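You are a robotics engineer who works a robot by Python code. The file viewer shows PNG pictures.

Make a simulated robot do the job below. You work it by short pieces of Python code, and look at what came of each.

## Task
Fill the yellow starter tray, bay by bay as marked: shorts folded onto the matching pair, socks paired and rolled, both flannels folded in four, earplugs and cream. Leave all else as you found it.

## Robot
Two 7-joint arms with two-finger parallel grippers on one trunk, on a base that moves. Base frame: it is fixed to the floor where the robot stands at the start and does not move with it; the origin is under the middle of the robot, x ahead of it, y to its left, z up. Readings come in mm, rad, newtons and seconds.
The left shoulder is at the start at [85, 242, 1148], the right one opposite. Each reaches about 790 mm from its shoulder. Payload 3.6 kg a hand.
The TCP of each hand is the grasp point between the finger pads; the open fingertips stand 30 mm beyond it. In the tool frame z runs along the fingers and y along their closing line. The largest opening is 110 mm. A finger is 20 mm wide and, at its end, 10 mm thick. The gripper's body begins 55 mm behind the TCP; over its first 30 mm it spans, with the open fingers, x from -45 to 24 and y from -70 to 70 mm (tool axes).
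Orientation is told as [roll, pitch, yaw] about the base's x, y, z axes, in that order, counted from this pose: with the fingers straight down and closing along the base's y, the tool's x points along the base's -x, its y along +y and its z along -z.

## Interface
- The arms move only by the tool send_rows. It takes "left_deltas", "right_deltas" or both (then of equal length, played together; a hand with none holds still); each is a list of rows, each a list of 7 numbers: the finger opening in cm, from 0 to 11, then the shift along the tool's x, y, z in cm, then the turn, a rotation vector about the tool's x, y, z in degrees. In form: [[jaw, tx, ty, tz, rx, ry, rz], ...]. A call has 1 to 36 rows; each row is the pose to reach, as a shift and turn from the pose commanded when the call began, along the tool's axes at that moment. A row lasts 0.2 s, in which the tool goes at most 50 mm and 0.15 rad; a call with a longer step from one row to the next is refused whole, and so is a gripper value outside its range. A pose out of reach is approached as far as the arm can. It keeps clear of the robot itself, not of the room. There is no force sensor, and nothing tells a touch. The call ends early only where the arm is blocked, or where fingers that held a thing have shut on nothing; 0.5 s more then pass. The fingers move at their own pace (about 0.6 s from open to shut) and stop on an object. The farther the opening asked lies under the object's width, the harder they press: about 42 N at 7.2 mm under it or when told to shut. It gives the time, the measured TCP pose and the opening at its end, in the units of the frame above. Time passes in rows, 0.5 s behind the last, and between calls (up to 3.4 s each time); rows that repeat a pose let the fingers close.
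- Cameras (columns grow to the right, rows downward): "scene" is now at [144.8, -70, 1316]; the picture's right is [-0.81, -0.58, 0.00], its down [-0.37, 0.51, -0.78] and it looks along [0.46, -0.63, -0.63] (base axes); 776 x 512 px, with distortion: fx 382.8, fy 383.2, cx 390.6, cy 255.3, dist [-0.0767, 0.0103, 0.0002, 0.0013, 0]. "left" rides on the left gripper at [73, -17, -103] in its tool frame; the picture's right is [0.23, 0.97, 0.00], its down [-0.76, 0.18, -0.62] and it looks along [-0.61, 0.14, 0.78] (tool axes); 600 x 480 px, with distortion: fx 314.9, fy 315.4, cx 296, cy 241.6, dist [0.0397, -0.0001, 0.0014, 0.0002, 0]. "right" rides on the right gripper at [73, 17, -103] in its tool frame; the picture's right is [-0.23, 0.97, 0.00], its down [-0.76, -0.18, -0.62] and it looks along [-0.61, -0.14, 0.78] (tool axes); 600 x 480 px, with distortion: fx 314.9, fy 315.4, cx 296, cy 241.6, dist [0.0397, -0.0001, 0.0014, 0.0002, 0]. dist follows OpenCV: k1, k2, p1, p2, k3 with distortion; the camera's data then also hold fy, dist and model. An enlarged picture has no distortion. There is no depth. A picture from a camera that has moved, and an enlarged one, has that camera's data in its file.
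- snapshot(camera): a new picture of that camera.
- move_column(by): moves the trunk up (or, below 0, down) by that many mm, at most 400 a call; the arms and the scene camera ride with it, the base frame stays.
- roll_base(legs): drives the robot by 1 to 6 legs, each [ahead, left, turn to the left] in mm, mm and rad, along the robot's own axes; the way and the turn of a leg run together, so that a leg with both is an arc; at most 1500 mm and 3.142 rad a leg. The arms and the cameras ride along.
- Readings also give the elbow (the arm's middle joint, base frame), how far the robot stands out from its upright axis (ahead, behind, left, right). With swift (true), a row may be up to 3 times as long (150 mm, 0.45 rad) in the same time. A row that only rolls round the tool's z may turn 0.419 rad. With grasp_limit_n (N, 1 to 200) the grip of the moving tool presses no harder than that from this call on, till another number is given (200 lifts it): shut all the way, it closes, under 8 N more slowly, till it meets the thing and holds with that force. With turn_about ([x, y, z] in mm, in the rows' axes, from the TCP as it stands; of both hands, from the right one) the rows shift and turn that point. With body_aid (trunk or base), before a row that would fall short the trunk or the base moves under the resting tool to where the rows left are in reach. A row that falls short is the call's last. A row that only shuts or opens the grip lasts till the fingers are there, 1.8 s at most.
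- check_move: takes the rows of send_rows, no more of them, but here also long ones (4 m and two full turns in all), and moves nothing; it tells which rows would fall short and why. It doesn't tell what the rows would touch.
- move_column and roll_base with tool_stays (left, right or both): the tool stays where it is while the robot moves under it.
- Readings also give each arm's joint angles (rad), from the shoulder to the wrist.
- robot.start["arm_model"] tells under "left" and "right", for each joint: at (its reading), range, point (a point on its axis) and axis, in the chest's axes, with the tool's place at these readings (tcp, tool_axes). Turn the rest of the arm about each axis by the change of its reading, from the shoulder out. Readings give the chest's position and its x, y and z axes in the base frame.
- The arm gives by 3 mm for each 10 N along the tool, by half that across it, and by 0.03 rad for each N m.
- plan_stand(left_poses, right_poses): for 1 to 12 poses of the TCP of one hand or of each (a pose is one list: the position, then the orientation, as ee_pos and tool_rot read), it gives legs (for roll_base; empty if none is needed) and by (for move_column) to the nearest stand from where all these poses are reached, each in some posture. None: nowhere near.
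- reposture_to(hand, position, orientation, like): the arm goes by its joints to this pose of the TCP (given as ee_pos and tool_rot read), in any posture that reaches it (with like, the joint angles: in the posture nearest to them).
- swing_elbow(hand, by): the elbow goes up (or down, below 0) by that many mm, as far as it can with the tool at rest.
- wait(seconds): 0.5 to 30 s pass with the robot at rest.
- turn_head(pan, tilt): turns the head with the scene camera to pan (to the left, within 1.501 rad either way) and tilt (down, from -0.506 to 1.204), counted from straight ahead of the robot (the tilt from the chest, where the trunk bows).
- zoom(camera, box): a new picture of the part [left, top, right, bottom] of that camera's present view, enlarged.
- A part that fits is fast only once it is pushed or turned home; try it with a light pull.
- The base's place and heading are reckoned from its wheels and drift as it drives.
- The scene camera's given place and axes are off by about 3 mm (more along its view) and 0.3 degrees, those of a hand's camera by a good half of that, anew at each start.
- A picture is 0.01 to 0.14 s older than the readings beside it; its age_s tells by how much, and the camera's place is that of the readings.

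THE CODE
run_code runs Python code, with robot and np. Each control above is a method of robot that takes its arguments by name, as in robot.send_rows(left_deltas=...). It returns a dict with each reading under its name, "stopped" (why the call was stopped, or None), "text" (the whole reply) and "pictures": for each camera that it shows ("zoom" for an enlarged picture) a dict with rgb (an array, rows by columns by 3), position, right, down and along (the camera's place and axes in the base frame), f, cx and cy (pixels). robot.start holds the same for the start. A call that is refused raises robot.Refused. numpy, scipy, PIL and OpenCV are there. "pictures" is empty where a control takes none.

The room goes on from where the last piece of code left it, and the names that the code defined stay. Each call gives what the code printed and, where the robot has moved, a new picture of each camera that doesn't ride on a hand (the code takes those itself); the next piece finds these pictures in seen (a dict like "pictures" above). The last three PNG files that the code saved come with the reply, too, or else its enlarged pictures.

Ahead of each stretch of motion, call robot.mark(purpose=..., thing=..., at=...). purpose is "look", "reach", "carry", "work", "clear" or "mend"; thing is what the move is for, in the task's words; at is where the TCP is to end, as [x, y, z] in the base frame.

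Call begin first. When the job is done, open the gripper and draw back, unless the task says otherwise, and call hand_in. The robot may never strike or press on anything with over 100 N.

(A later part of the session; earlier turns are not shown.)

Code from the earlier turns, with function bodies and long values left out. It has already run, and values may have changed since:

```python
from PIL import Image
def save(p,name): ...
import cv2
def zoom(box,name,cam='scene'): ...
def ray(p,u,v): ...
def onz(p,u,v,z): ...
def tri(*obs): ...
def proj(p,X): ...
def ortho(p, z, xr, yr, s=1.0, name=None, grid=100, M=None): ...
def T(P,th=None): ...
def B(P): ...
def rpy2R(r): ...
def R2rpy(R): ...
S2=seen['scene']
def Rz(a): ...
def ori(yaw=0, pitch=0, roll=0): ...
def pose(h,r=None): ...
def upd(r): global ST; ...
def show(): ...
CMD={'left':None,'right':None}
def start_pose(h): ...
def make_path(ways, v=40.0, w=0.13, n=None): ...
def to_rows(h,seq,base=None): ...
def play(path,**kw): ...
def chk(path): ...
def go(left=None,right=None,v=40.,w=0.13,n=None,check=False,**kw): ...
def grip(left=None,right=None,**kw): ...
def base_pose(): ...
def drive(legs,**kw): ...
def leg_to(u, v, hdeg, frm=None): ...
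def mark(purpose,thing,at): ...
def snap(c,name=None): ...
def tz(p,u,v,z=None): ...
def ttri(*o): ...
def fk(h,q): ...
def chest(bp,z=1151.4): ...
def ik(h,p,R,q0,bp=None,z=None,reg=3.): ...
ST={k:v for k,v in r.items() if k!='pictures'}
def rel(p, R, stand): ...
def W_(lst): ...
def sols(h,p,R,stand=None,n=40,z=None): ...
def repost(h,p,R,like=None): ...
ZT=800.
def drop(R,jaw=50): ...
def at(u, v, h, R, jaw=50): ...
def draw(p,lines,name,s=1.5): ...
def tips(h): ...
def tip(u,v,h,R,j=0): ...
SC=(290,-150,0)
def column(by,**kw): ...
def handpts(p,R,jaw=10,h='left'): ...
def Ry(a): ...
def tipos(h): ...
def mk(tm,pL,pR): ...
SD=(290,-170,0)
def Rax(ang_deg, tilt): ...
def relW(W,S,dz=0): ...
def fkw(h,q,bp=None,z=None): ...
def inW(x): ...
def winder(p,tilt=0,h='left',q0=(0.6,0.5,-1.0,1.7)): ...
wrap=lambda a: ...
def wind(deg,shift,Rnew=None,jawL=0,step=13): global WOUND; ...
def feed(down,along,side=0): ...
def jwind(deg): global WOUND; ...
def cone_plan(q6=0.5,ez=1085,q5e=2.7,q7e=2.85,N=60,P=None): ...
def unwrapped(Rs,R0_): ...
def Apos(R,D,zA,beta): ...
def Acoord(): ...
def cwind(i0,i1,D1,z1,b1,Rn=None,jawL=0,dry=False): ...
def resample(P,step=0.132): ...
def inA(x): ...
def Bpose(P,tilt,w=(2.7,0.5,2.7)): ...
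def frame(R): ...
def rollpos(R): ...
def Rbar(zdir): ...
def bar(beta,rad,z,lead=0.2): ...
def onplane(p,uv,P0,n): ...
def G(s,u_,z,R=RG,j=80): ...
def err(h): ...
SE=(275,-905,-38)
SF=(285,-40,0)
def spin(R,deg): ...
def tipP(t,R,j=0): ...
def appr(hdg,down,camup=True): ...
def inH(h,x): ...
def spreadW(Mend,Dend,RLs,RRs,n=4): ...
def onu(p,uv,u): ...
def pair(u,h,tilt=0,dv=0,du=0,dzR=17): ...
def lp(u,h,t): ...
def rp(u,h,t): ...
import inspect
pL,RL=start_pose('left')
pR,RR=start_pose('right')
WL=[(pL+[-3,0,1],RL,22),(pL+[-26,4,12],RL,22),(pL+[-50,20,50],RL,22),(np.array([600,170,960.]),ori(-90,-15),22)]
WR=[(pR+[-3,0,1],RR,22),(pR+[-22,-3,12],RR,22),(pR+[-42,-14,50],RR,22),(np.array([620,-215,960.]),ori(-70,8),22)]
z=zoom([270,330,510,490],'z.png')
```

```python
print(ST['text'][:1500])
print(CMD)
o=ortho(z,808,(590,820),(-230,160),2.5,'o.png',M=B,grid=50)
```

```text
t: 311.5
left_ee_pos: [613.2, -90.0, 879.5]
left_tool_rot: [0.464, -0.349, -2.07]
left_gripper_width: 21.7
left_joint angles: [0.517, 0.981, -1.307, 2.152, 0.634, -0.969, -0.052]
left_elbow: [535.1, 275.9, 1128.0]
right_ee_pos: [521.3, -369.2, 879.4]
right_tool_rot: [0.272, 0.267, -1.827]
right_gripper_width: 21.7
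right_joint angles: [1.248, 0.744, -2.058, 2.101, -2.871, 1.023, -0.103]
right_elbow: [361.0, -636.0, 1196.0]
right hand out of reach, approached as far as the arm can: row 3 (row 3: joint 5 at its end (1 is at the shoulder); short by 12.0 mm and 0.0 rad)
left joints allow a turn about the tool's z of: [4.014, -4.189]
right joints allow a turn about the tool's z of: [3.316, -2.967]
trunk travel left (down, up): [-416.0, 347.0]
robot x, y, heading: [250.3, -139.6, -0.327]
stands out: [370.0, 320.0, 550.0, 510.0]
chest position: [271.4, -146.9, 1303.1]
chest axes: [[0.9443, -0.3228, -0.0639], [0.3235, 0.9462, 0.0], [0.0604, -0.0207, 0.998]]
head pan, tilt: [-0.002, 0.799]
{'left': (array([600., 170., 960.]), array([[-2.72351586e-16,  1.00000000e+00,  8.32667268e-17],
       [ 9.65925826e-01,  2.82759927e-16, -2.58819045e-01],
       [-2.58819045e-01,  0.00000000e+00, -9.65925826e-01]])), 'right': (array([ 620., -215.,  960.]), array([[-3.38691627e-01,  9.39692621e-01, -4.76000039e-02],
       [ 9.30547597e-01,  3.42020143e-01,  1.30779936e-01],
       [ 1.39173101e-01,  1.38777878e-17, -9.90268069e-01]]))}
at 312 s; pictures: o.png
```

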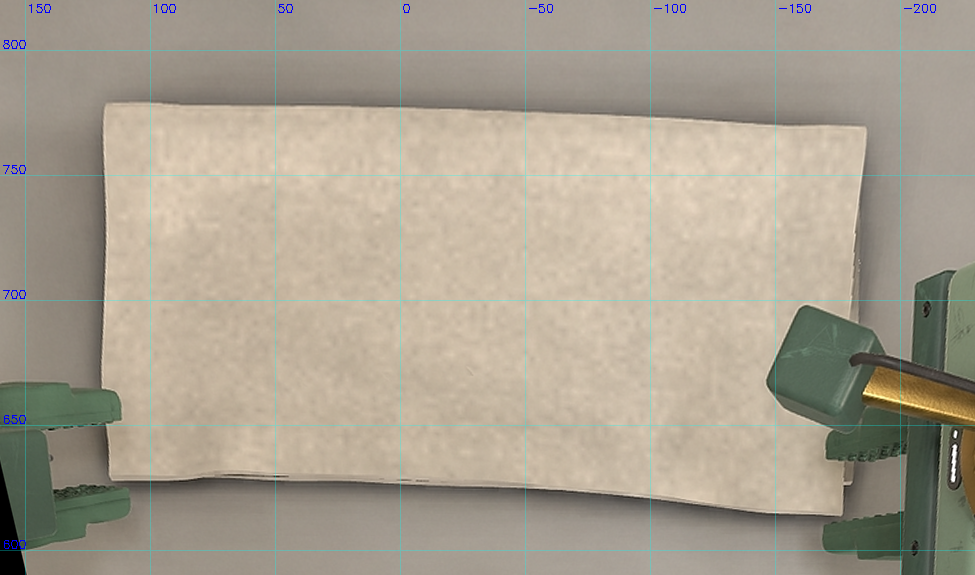

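```python
CMD['left']=CMD['right']=None
Rp=ori(-2,0)
WL=[(np.array([650,70,900.]),ori(-60,-10),40),at(699,-32,62,Rp,56),at(699,-32,22,Rp,56)]
WR=[(np.array([620,-240,930.]),ori(-90,25),28),(np.array([620,-290,1040.]),appr(70,35),34)]
print(go(left=WL,right=WR,check=True))
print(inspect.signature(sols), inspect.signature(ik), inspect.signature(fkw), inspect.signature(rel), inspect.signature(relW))
print(err('left'), pose('right'))
```

```text
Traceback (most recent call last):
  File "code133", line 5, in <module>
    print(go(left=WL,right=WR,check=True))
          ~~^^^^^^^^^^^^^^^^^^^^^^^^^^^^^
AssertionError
at 312 s; pictures: none, as the robot has not moved
```

```python
WR=[(np.array([625,-230,925.]),ori(-88,20),28),(np.array([620,-285,1020.]),appr(75,45),34),(np.array([620,-290,1040.]),appr(72,38),34)]
print(go(left=WL,right=WR,check=True))
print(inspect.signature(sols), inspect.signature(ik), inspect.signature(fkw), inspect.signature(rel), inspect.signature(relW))
print(err('left'), pose('right'))
```

```text
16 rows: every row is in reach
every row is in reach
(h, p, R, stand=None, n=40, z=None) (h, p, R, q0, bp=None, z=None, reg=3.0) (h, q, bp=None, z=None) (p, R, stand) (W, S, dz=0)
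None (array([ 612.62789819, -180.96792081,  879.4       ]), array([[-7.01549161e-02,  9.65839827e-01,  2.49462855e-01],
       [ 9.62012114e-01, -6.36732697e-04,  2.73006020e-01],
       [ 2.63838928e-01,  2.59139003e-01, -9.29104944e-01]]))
at 312 s; pictures: scene
```

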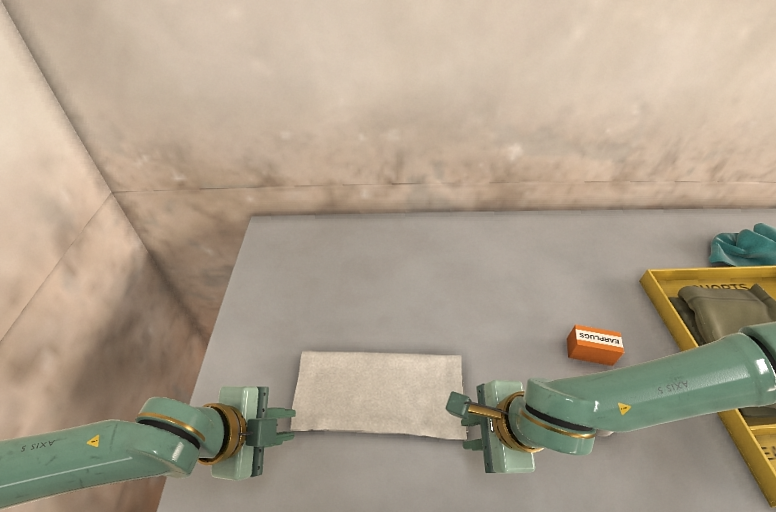

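```python
mark('reach','white flannel',[699,-32,852])
go(left=WL,right=WR)
show(); print(err('left'),err('right'))
l=snap('left','l.png')
z=zoom([270,330,510,490],'z.png')
```

```text
left [698.9 -31.9 851.9] [ 0.   0.  -1.8] jaw 54.9 q [ 0.83  0.16 -1.26  1.34  1.34 -1.82  1.62] elb [ 546.  211. 1082.]
right [ 620.7 -290.1 1040.2] [-1.000e-01  5.210e+01 -1.079e+02] jaw 33.6 q [ 1.42  1.48 -1.89  2.21 -1.18  0.53 -1.26] elb [ 374. -601. 1281.]
base [281.9 -51.1] 0.1 chest z 1303.1 t 315.2 out [470.0, 320.0, 340.0, 620.0] stopped None
[-0.1  0.1 -0.1] [ 0.7 -0.1  0.2]
at 315 s; pictures: scene, l.png, z.png
```

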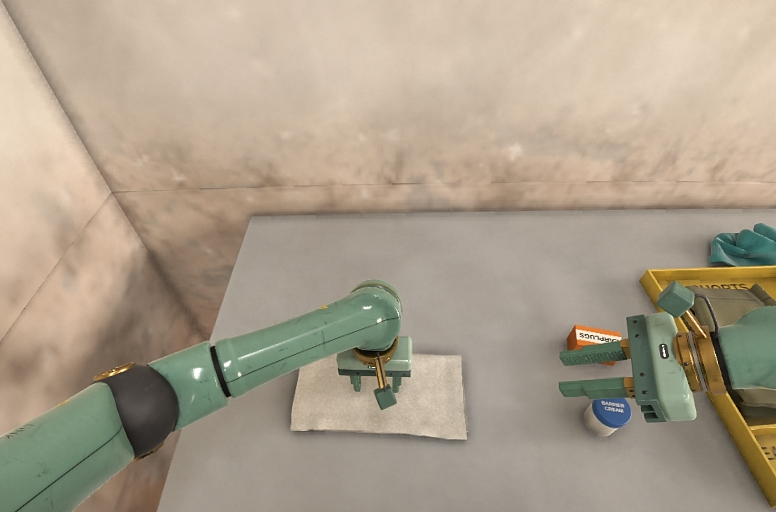

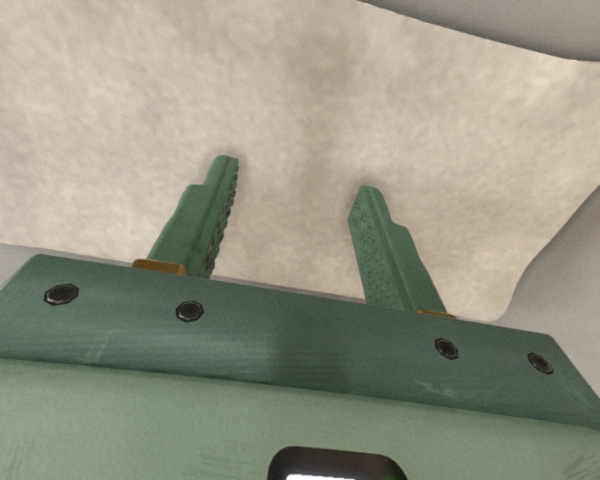

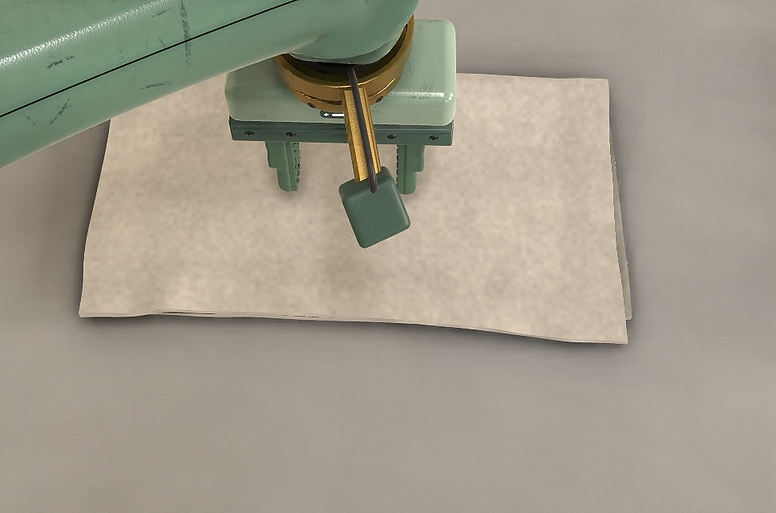

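```python
print(tz(z,347.5,192,822))
for px in [(120,67),(608,79),(80,315),(627,343),(632,318),(98,190),(613,200),(622,200)]: print(px,tz(z,*px,807))
o=ortho(l,808,(590,820),(-230,160),2.5,'o.png',M=B,grid=50)
```

```text
[690.4 -27.2 822. ]
(120, 67) [778.4 118.1 807. ]
(608, 79) [ 769.6 -187.   807. ]
(80, 315) [629.1 115.6 807. ]
(627, 343) [ 614.4 -176.8  807. ]
(632, 318) [ 627.1 -181.3  807. ]
(98, 190) [698.6 118.  807. ]
(613, 200) [ 692.3 -179.8  807. ]
(622, 200) [ 692.2 -185.   807. ]
at 315 s; pictures: o.png
```

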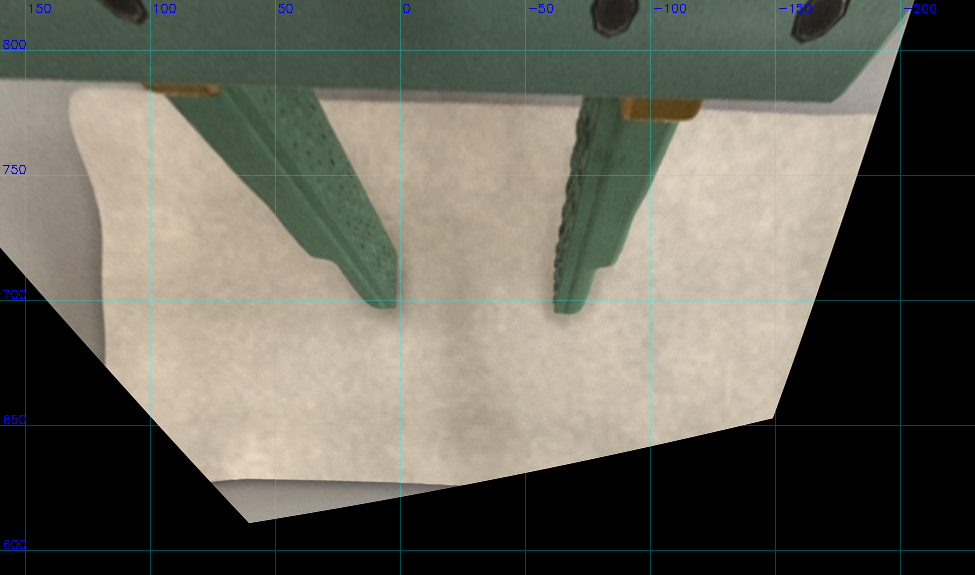

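```python
go(left=[at(700,-34,10,Rp,56),at(700,-34,2,Rp,56)],v=12)
print(err('left'),tipos('left'))
```

```text
[ 0.3 -0.4  4.5] [700. -34. 802.]
at 316 s; pictures: scene
```

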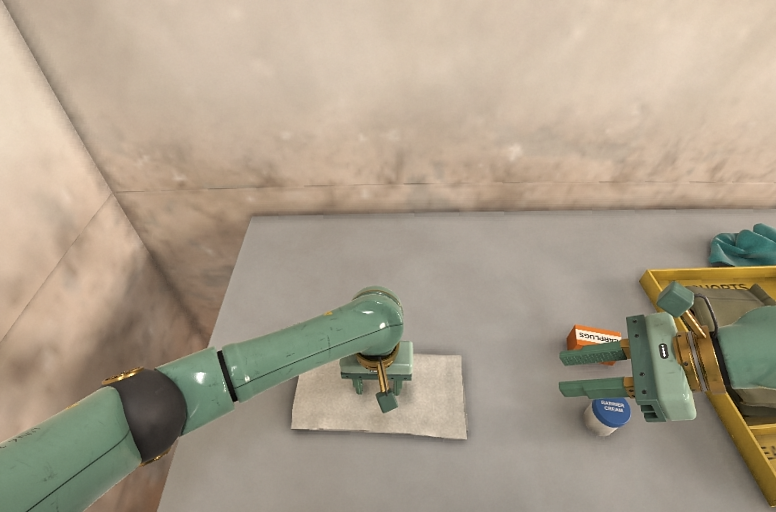

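```python
mark('work','white flannel',[700,-34,832])
grip(left=0)
show(); print(err('left'))
l=snap('left','l.png')
z=zoom([270,330,510,490],'z.png')
```

```text
left [700.5 -34.2 836.9] [-0.1 -0.1 -2.1] jaw 9.4 q [ 0.81  0.13 -1.27  1.27  1.3  -1.76  1.56] elb [ 543.  203. 1079.]
right [ 620.2 -290.  1039.8] [-1.000e-01  5.210e+01 -1.078e+02] jaw 33.6 q [ 1.42  1.48 -1.89  2.21 -1.17  0.53 -1.26] elb [ 375. -601. 1281.]
base [281.9 -51.1] 0.1 chest z 1303.3 t 318.1 out [480.0, 320.0, 330.0, 620.0] stopped None
[ 0.5 -0.2  4.9]
at 318 s; pictures: scene, l.png, z.png
```

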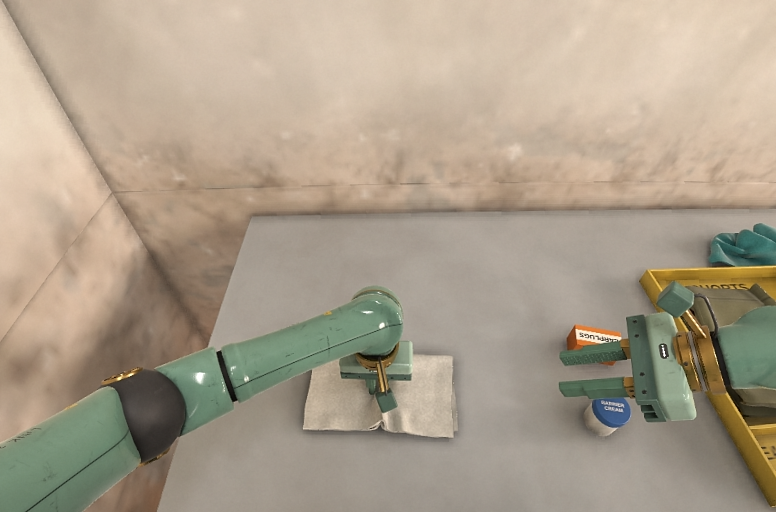

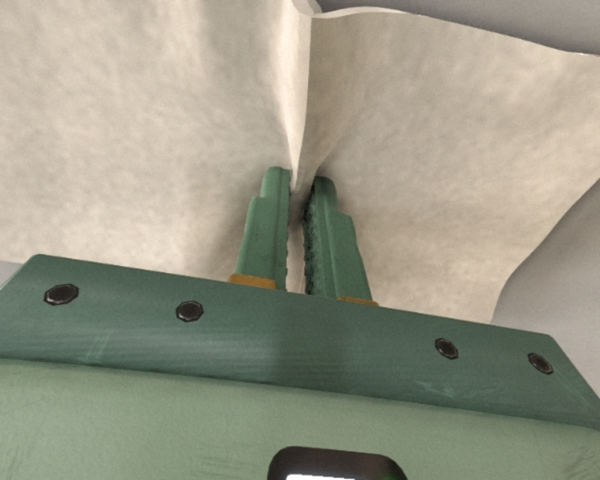

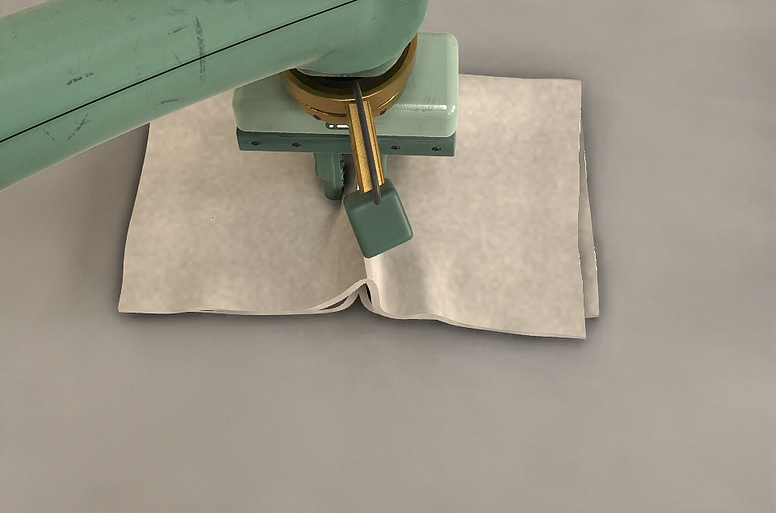

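```python
mark('work','white flannel',[700,-34,1070])
go(left=[tip(700,-34,60,Rp),tip(700,-34,150,Rp),tip(700,-34,235,Rp)],v=22)
show()
l=snap('left','l.png'); r=snap('right','r.png')
z=zoom([270,260,510,490],'z.png')
```

```text
left [ 699.2  -34.7 1064.7] [ 0.2  0.  -2.1] jaw 8.0 q [ 1.26  0.24 -1.28  1.7   2.05 -2.27  2.16] elb [ 616.  237. 1198.]
right [ 621.  -290.1 1039.7] [-1.000e-01  5.210e+01 -1.079e+02] jaw 33.6 q [ 1.42  1.48 -1.89  2.21 -1.17  0.54 -1.26] elb [ 375. -601. 1281.]
base [281.9 -51.1] 0.1 chest z 1302.9 t 320.8 out [480.0, 320.0, 350.0, 620.0] stopped None
at 323 s; pictures: scene, l.png, r.png, z.png
```

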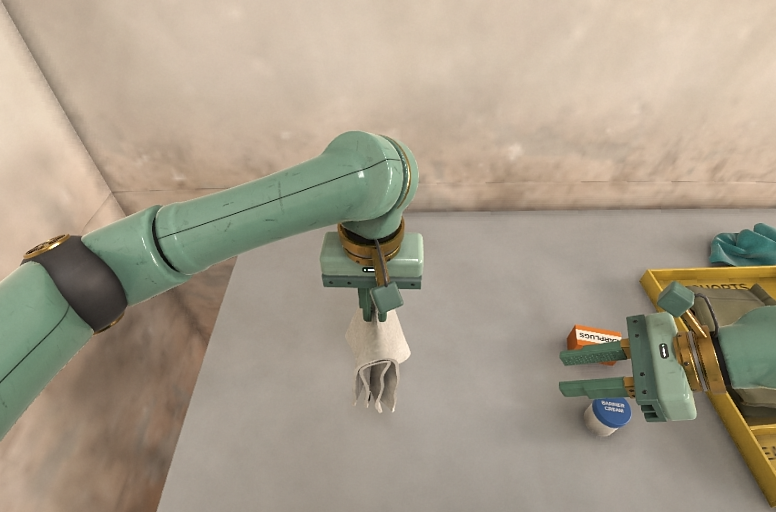

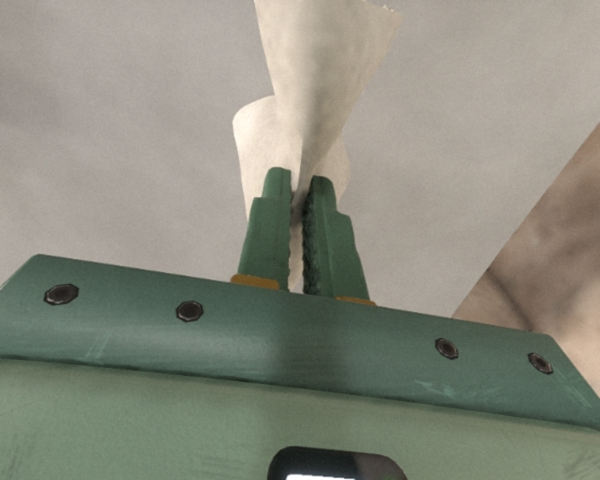

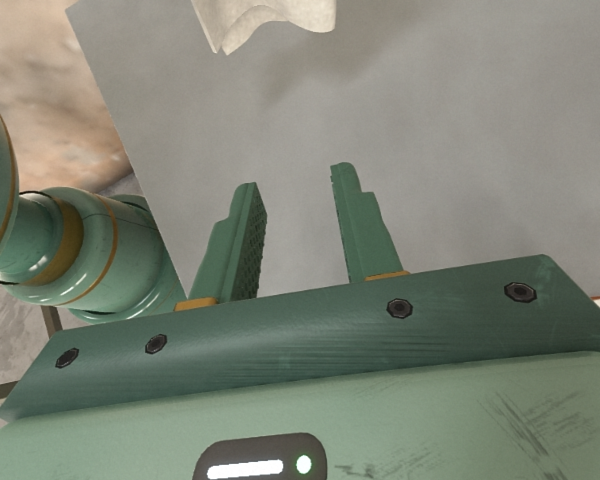

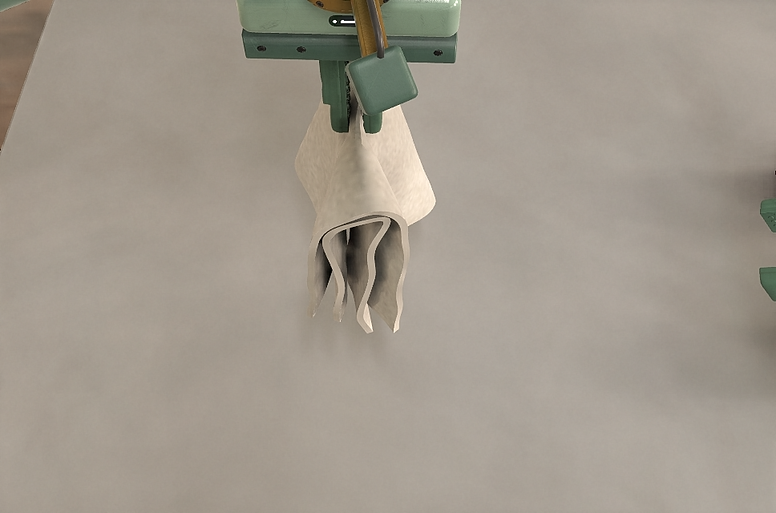

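```python
z1=zoom([335,305,425,420],'z1.png')
r1=zoom([160,0,380,110],'r1.png','right')
l1=zoom([200,0,440,200],'l1.png','left')
```

```text
at 324 s; pictures: z1.png, r1.png, l1.png
```

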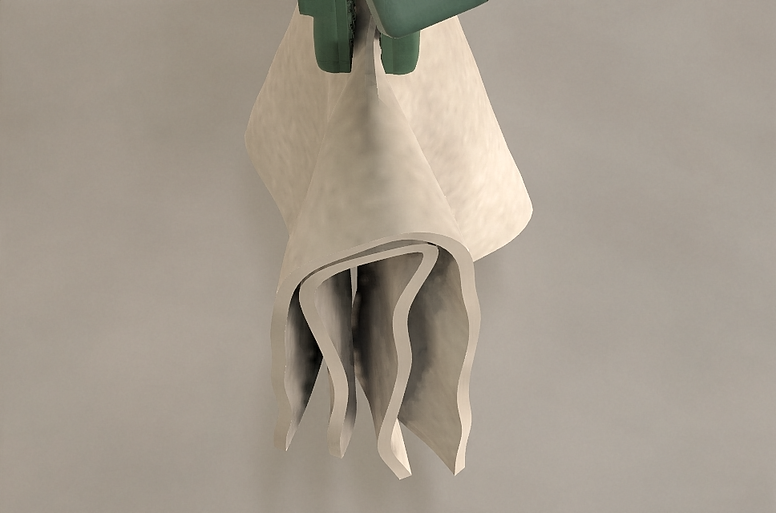

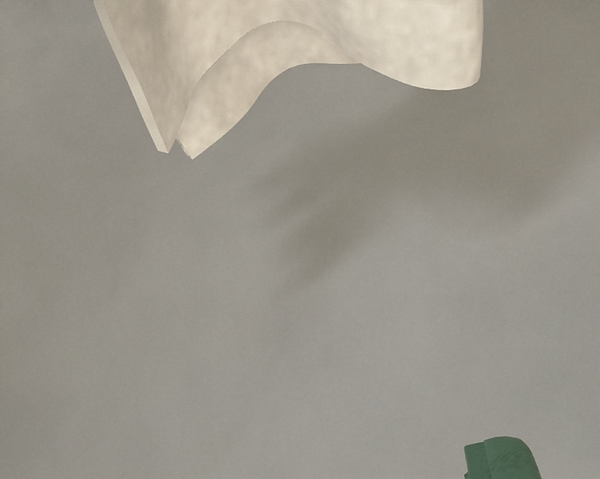

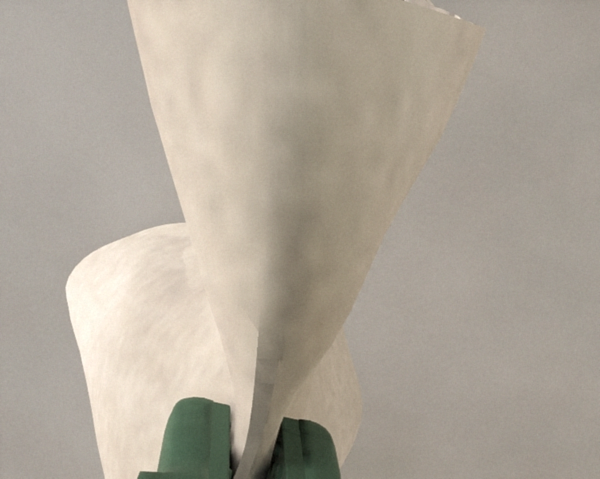

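```python
def RL_(tilt,yaw=-90,pitch=0): return Ry(-tilt)@ori(yaw,pitch)
WL=[tipP([790,-10,ZT+215],RL_(8,-45)),tipP([900,10,ZT+175],RL_(20)),tipP([895,10,ZT+135],RL_(24)),tipP([850,10,ZT+95],RL_(32)),tipP([790,10,ZT+55],RL_(42)),tipP([740,10,ZT+34],RL_(48)),tipP([690,10,ZT+28],RL_(50))]
print(go(left=WL,check=True,v=32))
for w in WL: print(w[0].round())
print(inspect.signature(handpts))
```

```text
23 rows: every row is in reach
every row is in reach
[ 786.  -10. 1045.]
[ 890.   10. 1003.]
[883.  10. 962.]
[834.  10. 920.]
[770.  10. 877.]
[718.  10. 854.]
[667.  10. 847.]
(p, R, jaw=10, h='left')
at 324 s; pictures: scene
```

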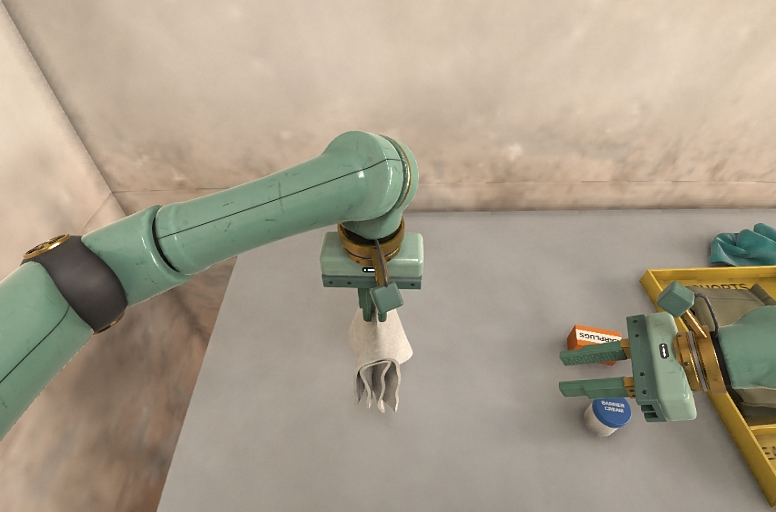

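```python
mark('work','white flannel',[718,10,854])
go(left=WL[:-1],v=30)
show(); print(err('left'))
l=snap('left','l.png'); r=snap('right','r.png')
z=zoom([250,250,490,430],'z.png')
```

```text
left [718.   10.1 854.3] [ 48.   0. -90.] jaw 7.7 q [ 0.56  0.36 -1.36  1.67  0.17 -1.5   0.31] elb [ 475.  275. 1040.]
right [ 621.1 -290.1 1039.7] [-1.000e-01  5.210e+01 -1.079e+02] jaw 33.6 q [ 1.42  1.48 -1.89  2.21 -1.17  0.54 -1.26] elb [ 375. -601. 1281.]
base [281.9 -51.1] 0.1 chest z 1302.7 t 329.2 out [470.0, 320.0, 390.0, 620.0] stopped None
[0.3 0.1 0.2]
at 329 s; pictures: scene, l.png, r.png, z.png
```

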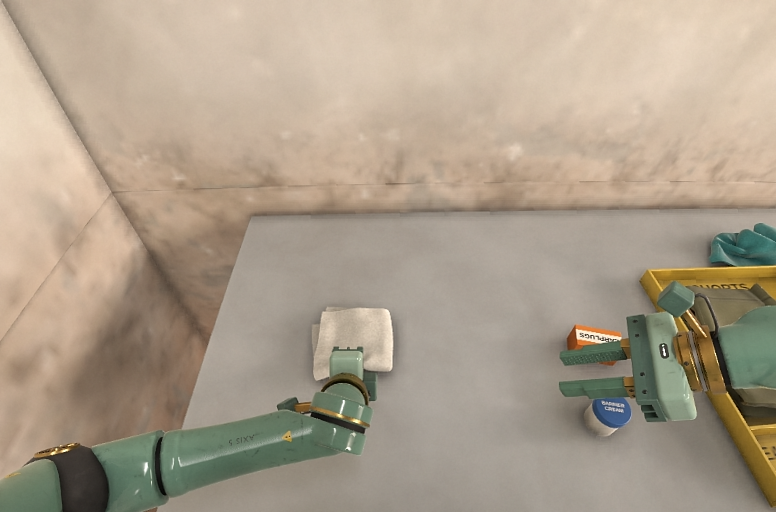

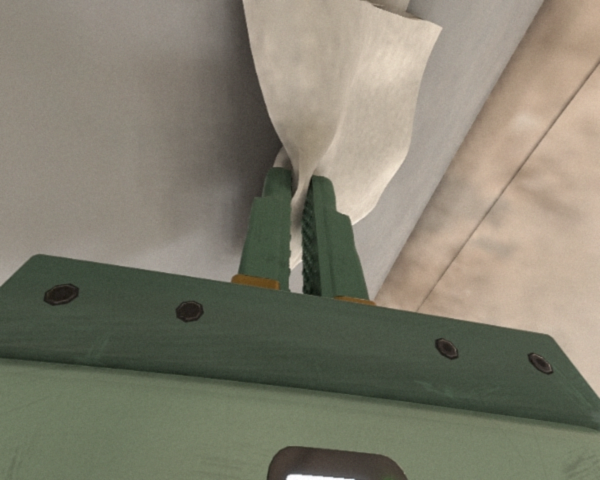

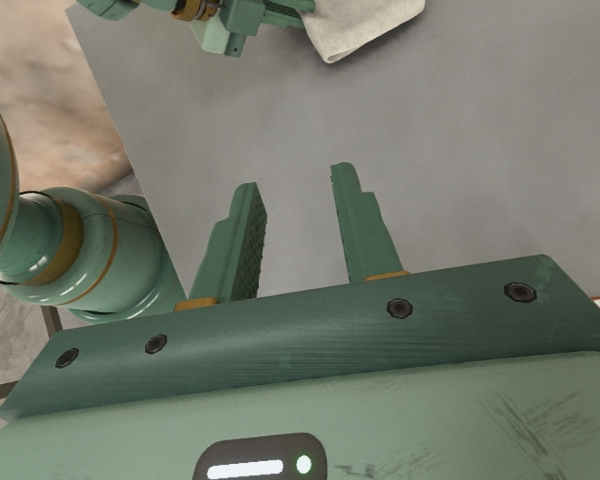

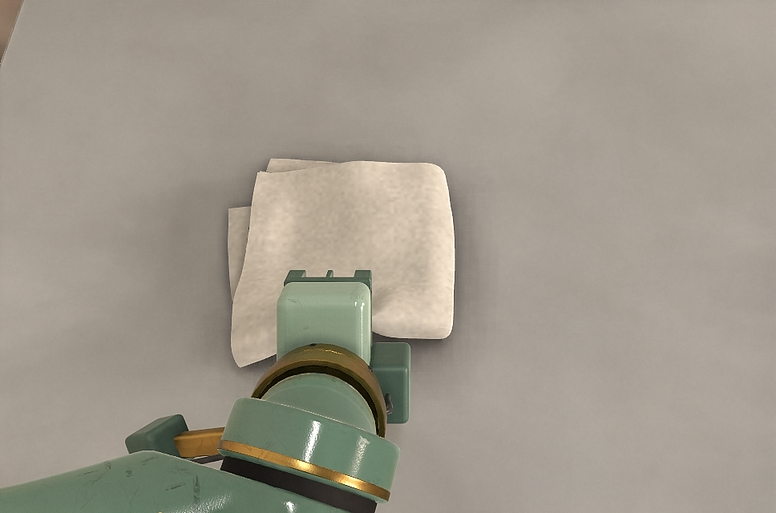

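```python
o=ortho(z,815,(670,950),(-130,150),2.5,'o.png',M=B,grid=50)
r1=zoom([270,0,450,110],'r1.png','right')
l1=zoom([220,0,500,260],'l1.png','left')
```

```text
at 329 s; pictures: o.png, r1.png, l1.png
```

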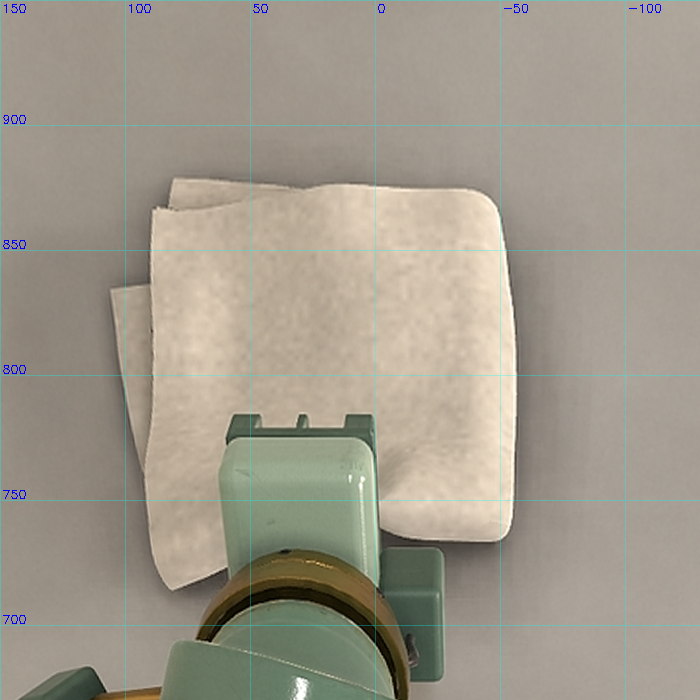

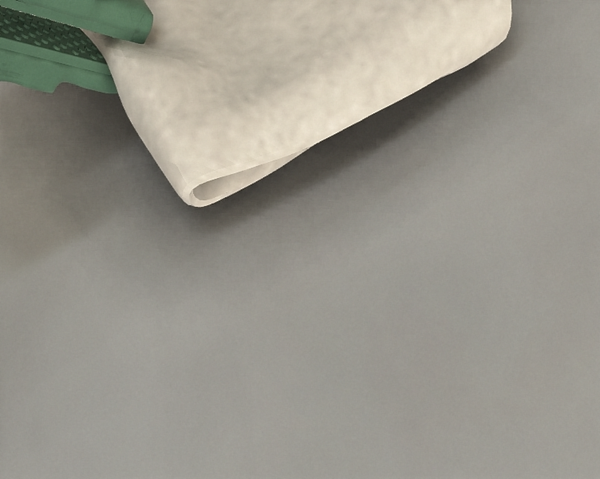

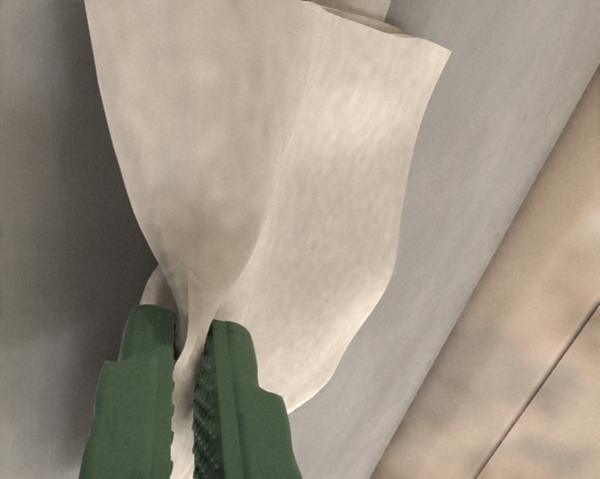

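```python
print(robot.start['text'][:1200])
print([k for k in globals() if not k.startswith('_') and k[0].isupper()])
import glob,os
print(sorted(glob.glob('*.png'),key=os.path.getmtime)[-60:], os.getcwd())
```

```text
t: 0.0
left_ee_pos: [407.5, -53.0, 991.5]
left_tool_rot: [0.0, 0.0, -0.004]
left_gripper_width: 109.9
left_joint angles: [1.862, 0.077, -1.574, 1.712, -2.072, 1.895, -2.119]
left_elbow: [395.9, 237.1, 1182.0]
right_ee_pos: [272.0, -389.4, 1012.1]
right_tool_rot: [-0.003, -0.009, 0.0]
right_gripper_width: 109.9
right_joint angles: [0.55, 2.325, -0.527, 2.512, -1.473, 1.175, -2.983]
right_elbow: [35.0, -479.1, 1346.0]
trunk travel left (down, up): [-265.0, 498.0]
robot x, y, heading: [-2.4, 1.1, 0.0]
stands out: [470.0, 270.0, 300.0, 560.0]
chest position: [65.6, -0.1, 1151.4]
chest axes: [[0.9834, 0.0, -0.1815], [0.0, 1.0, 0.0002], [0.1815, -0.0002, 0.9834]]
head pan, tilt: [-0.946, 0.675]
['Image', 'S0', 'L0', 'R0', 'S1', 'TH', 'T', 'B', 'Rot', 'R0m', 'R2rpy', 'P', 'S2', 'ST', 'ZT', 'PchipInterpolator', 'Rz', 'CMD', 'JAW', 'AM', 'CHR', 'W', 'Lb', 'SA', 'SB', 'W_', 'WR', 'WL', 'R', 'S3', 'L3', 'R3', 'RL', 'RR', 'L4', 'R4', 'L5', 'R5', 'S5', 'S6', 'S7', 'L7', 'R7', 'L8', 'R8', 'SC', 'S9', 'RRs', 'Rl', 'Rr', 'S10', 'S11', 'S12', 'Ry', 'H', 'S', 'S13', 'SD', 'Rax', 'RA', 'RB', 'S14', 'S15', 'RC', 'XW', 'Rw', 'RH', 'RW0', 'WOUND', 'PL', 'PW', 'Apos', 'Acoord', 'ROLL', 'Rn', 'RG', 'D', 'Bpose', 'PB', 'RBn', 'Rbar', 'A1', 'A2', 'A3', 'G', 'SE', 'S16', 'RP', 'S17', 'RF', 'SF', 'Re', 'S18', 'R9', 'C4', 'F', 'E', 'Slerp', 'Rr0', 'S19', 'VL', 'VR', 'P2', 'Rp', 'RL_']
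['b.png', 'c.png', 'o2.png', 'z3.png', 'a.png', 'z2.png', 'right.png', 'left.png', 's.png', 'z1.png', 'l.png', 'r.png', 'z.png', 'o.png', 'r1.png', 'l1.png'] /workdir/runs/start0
at 329 s; pictures: none, as the robot has not moved
```

```python
ims=[]
for k in ['S0','S1','S2','S13','S14','S15','S16','S17']:
    p=globals()[k]
    if isinstance(p,dict) and 'rgb' in p:
        im=cv2.resize(p['rgb'],(582,384)).copy(); cv2.putText(im,k+str(T(np.array(p['position'])).round()),(5,20),0,0.6,(255,0,0),2); ims.append(im)
while len(ims)%2: ims.append(ims[-1]*0)
rows=[np.hstack(ims[i:i+2]) for i in range(0,len(ims),2)]
Image.fromarray(np.vstack(rows[:2])).save('a.png'); Image.fromarray(np.vstack(rows[2:])).save('b.png')
print(SE,SF,SD,SC)
```

```text
(275, -905, -38) (285, -40, 0) (290, -170, 0) (290, -150, 0)
at 329 s; pictures: a.png, b.png
```

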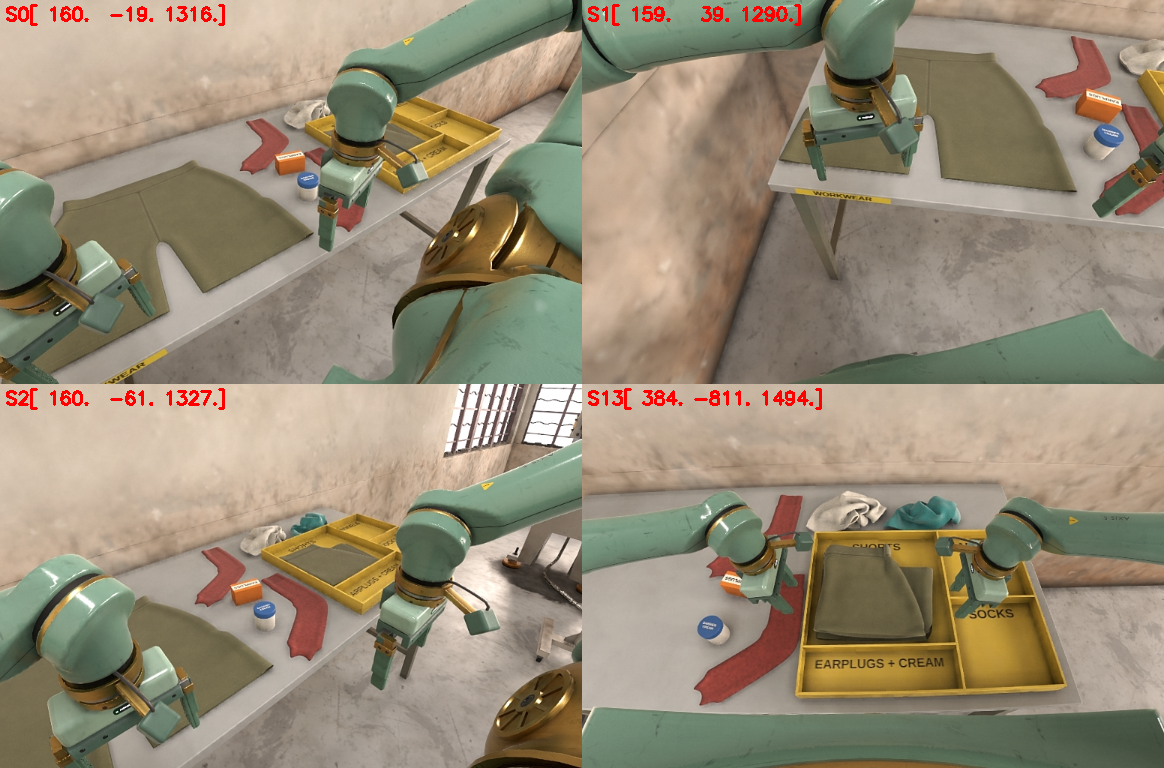

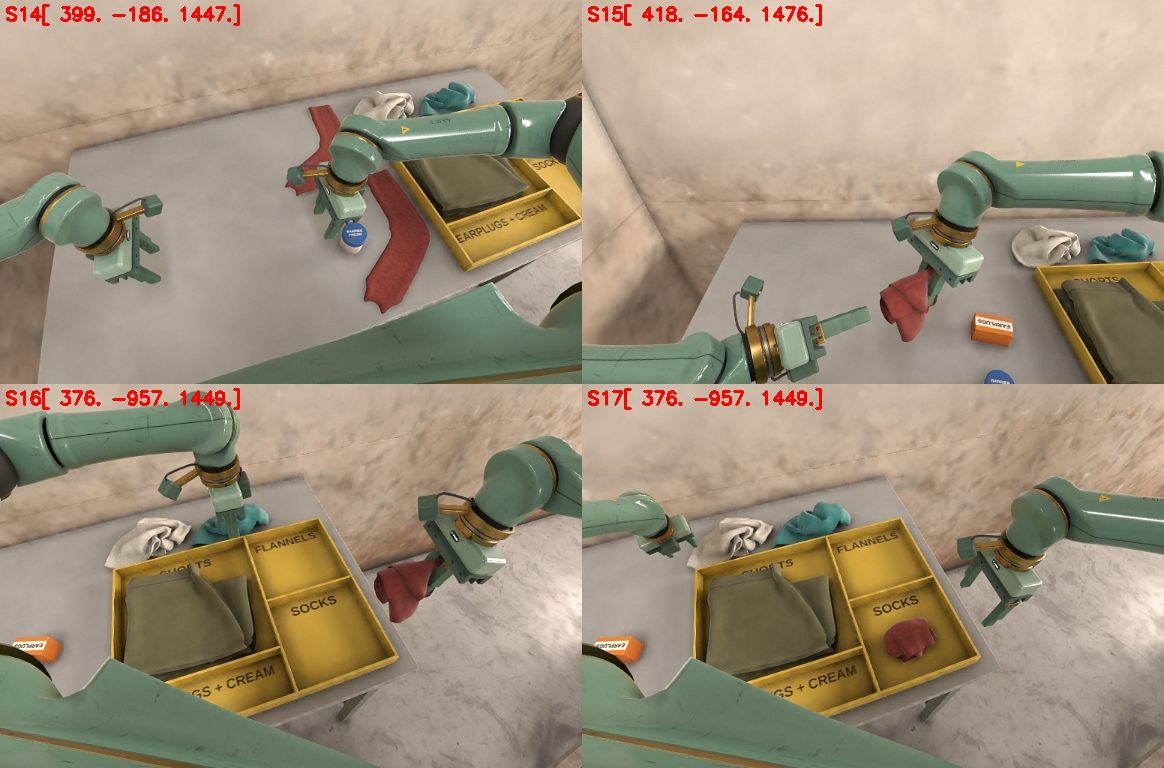

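```python
print(tz(S2,724,368,0),tz(S2,680,235,0))
def lay(vc=-1110,u0=940,u1=792,h0=0,yaw=-90):
    return [tipP([u0,vc,ZT+h0+190],RL_(22,yaw)),tipP([u0-5,vc,ZT+h0+140],RL_(25,yaw)),tipP([u0-48,vc,ZT+h0+100],RL_(32,yaw)),tipP([u0-105,vc,ZT+h0+60],RL_(39,yaw)),tipP([u1,vc,ZT+h0+38],RL_(42,yaw))]
for S_ in [(275,-905,-38),(275,-950,-38),(277,-960,-45)]:
    W_=relW([tipP([800,-1110,ZT+250],RL_(22,-90))]+lay(),S_)
    print(S_,[w[0].round() for w in W_[:2]])
    for w in W_[1:]:
        s=sols('left',w[0],w[1],n=12)
        print('   ',len(s), np.round(s[0],2) if len(s) else None)
```

```text
[  -53.8 -1985.3     0. ] [  461.3 -3334.7     0. ]
(275, -905, -38) [array([ 813.,  105., 1078.]), array([ 923.,  191., 1018.])]
Traceback (most recent call last):
  File "code146", line 9, in <module>
    print('   ',len(s), np.round(s[0],2) if len(s) else None)
                        ~~~~~~~~^^^^^^^^
ValueError: setting an array element with a sequence. The requested array has an inhomogeneous shape after 1 dimensions. The detected shape was (3,) + inhomogeneous part.
at 329 s; pictures: none, as the robot has not moved
```

```python
print(base_pose())
for S_ in [(275,-905,-38),(275,-950,-38),(277,-960,-45)]:
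    W_=relW([tipP([800,-1110,ZT+250],RL_(22,-90))]+lay(),S_)
    t=go(left=[tipP([770,10,ZT+130],RL_(35))]+W_,check=True,v=45)
    print(S_,t)
    s=sols('left',W_[1][0],W_[1][1],n=12); print(s[:2])
```

```text
(np.float64(281.94739511861314), np.float64(-51.1469098365546), 0.0020000000000000018)
21 rows: every row is in reach
(275, -905, -38) every row is in reach
[(array([ 1.62736116,  0.36153035, -1.9908357 ,  0.99447885,  1.77277358,
       -1.32834493,  0.22003598]), array([ 625.05882096,  275.7302515 , 1287.6782544 ]), np.float64(0.5747943000621345)), (array([ 1.63645251,  0.35763659, -2.01216307,  0.99449571,  1.78539904,
       -1.31598919,  0.21755573]), array([ 625.41453666,  274.79947589, 1289.85281348]), np.float64(0.5534669281188771))]
21 rows: every row is in reach
(275, -950, -38) every row is in reach
[(array([ 0.90795983,  0.25308097, -0.43567594,  1.21272258,  0.91283487,
       -2.09343635,  0.0510293 ]), array([ 569.55528575,  256.4836821 , 1118.72560125]), np.float64(0.6545109680934118)), (array([ 1.51679973,  0.56004798, -1.73249239,  1.21333228, -2.41148558,
        1.48881924,  2.57824642]), array([ 601.04333777,  331.65689546, 1264.21220763]), np.float64(0.4237235771830403))]
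22 rows: every row is in reach
(277, -960, -45) every row is in reach
[(array([ 1.39402973,  0.81690391, -1.54427922,  1.43640377,  1.52236487,
       -1.62128244,  0.40562012]), array([ 552.1406304 ,  397.82690693, 1246.53242685]), np.float64(1.0213507789523995)), (array([ 0.75982551,  0.41758419, -0.32194299,  1.43649523,  1.03684212,
       -2.23186872,  0.16400528]), array([ 530.41495966,  308.39992654, 1097.69621979]), np.float64(0.6304712774645664))]
at 329 s; pictures: scene
```

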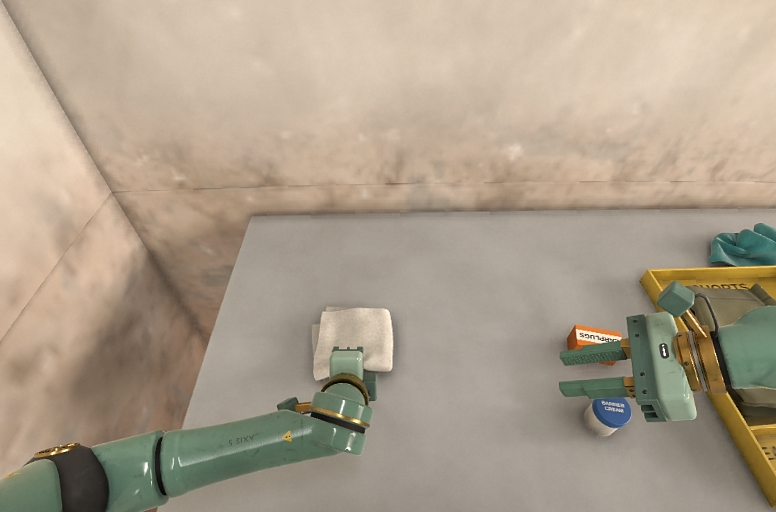

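```python
SG=(275,-925,-38)
Wc=relW([tipP([900,-1110,ZT+250],RL_(22,-90))],SG)
WL=[tipP([790,12,ZT+100],RL_(36)),tipP([850,40,ZT+190],RL_(26,-80))]+Wc
t=go(left=WL,check=True); print(t,Wc[0][0])
print(leg_to(275,-860,0),leg_to(275,-925,-38,frm=(275,-860,0)))
if 'every row' in t:
    mark('carry','white flannel',[890,-1110,1078])
    go(left=WL,v=34)
    show()
```

```text
11 rows: every row is in reach
every row is in reach [ 879.03029854  182.13522896 1077.81551564]
[-7.756245892963844, -808.8458731506123, -0.0020000000000000018] [21.554816262129975, -62.59973185478158, -0.6632251157578453]
left [ 878.3  182.6 1078.8] [ 22.    0.1 -52. ] jaw 7.3 q [ 1.07  0.36 -0.73  1.36  1.35 -2.33  0.46] elb [ 589.  281. 1161.]
right [ 621.1 -290.1 1039.7] [-1.000e-01  5.210e+01 -1.079e+02] jaw 33.6 q [ 1.42  1.48 -1.89  2.21 -1.17  0.54 -1.26] elb [ 375. -601. 1281.]
base [282.  -51.2] 0.1 chest z 1302.8 t 332.2 out [640.0, 320.0, 410.0, 620.0] stopped None
at 332 s; pictures: scene
```

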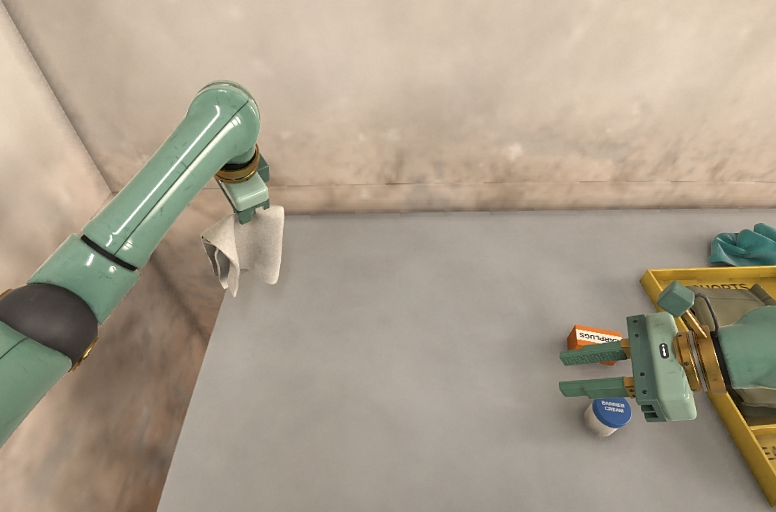

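```python
z=zoom([170,170,320,310],'z.png')
l=snap('left','l.png')
```

```text
at 336 s; pictures: z.png, l.png
```

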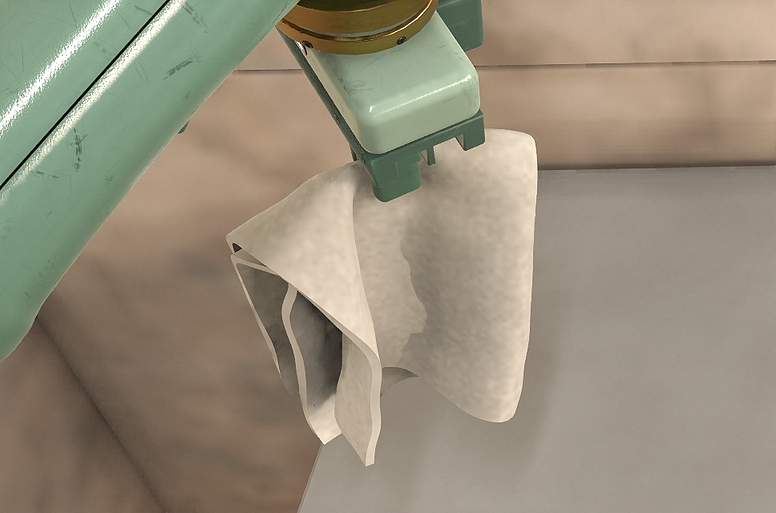

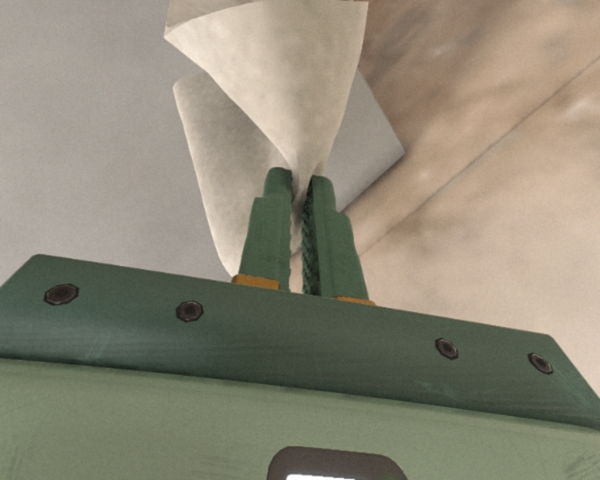

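```python
drive([leg_to(275,-860,0),leg_to(275,-925,-38,frm=(275,-860,0))])
show()
S20=snap('scene','s.png')
```

```text
left [  888.5 -1086.7  1078.8] [ 22.3  -0.2 -89. ] jaw 7.3 q [ 1.07  0.36 -0.74  1.37  1.34 -2.33  0.46] elb [ 717. -832. 1160.]
right [  398.  -1307.1  1039.4] [-1.000e-01  5.210e+01 -1.451e+02] jaw 33.6 q [ 1.42  1.48 -1.89  2.21 -1.17  0.54 -1.26] elb [   14. -1406.  1281.]
base [ 274.4 -911.1] -37.2 chest z 1303.0 t 343.5 out [640.0, 300.0, 410.0, 620.0] stopped None
at 344 s; pictures: scene, s.png
```

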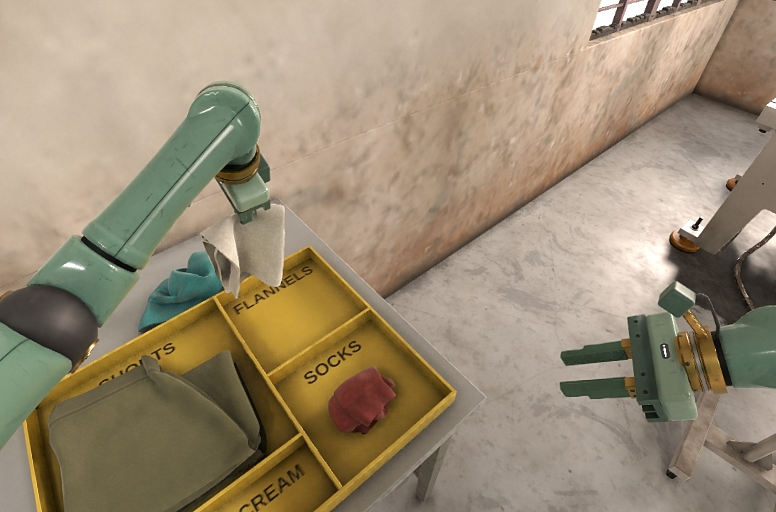

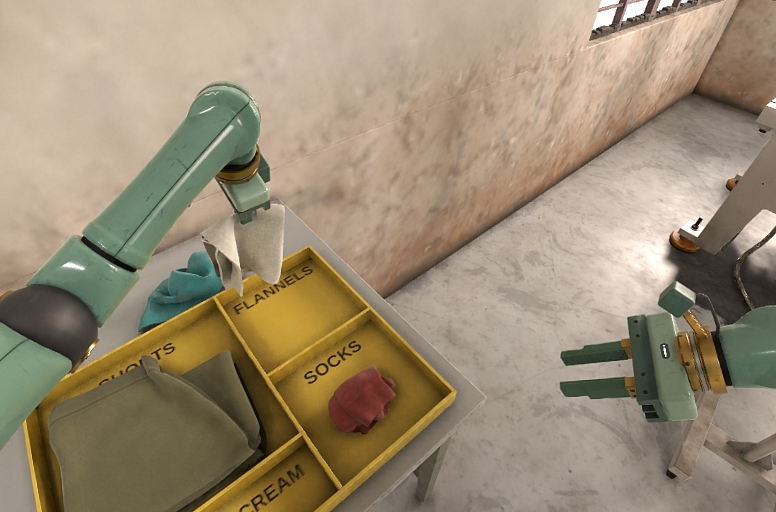

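```python
z=zoom([130,200,490,480],'z.png')
o=ortho(z,843,(500,1050),(-1300,-850),1.8,'o.png',M=B,grid=50)
l=snap('left','l.png')
```

```text
at 346 s; pictures: z.png, o.png, l.png
```

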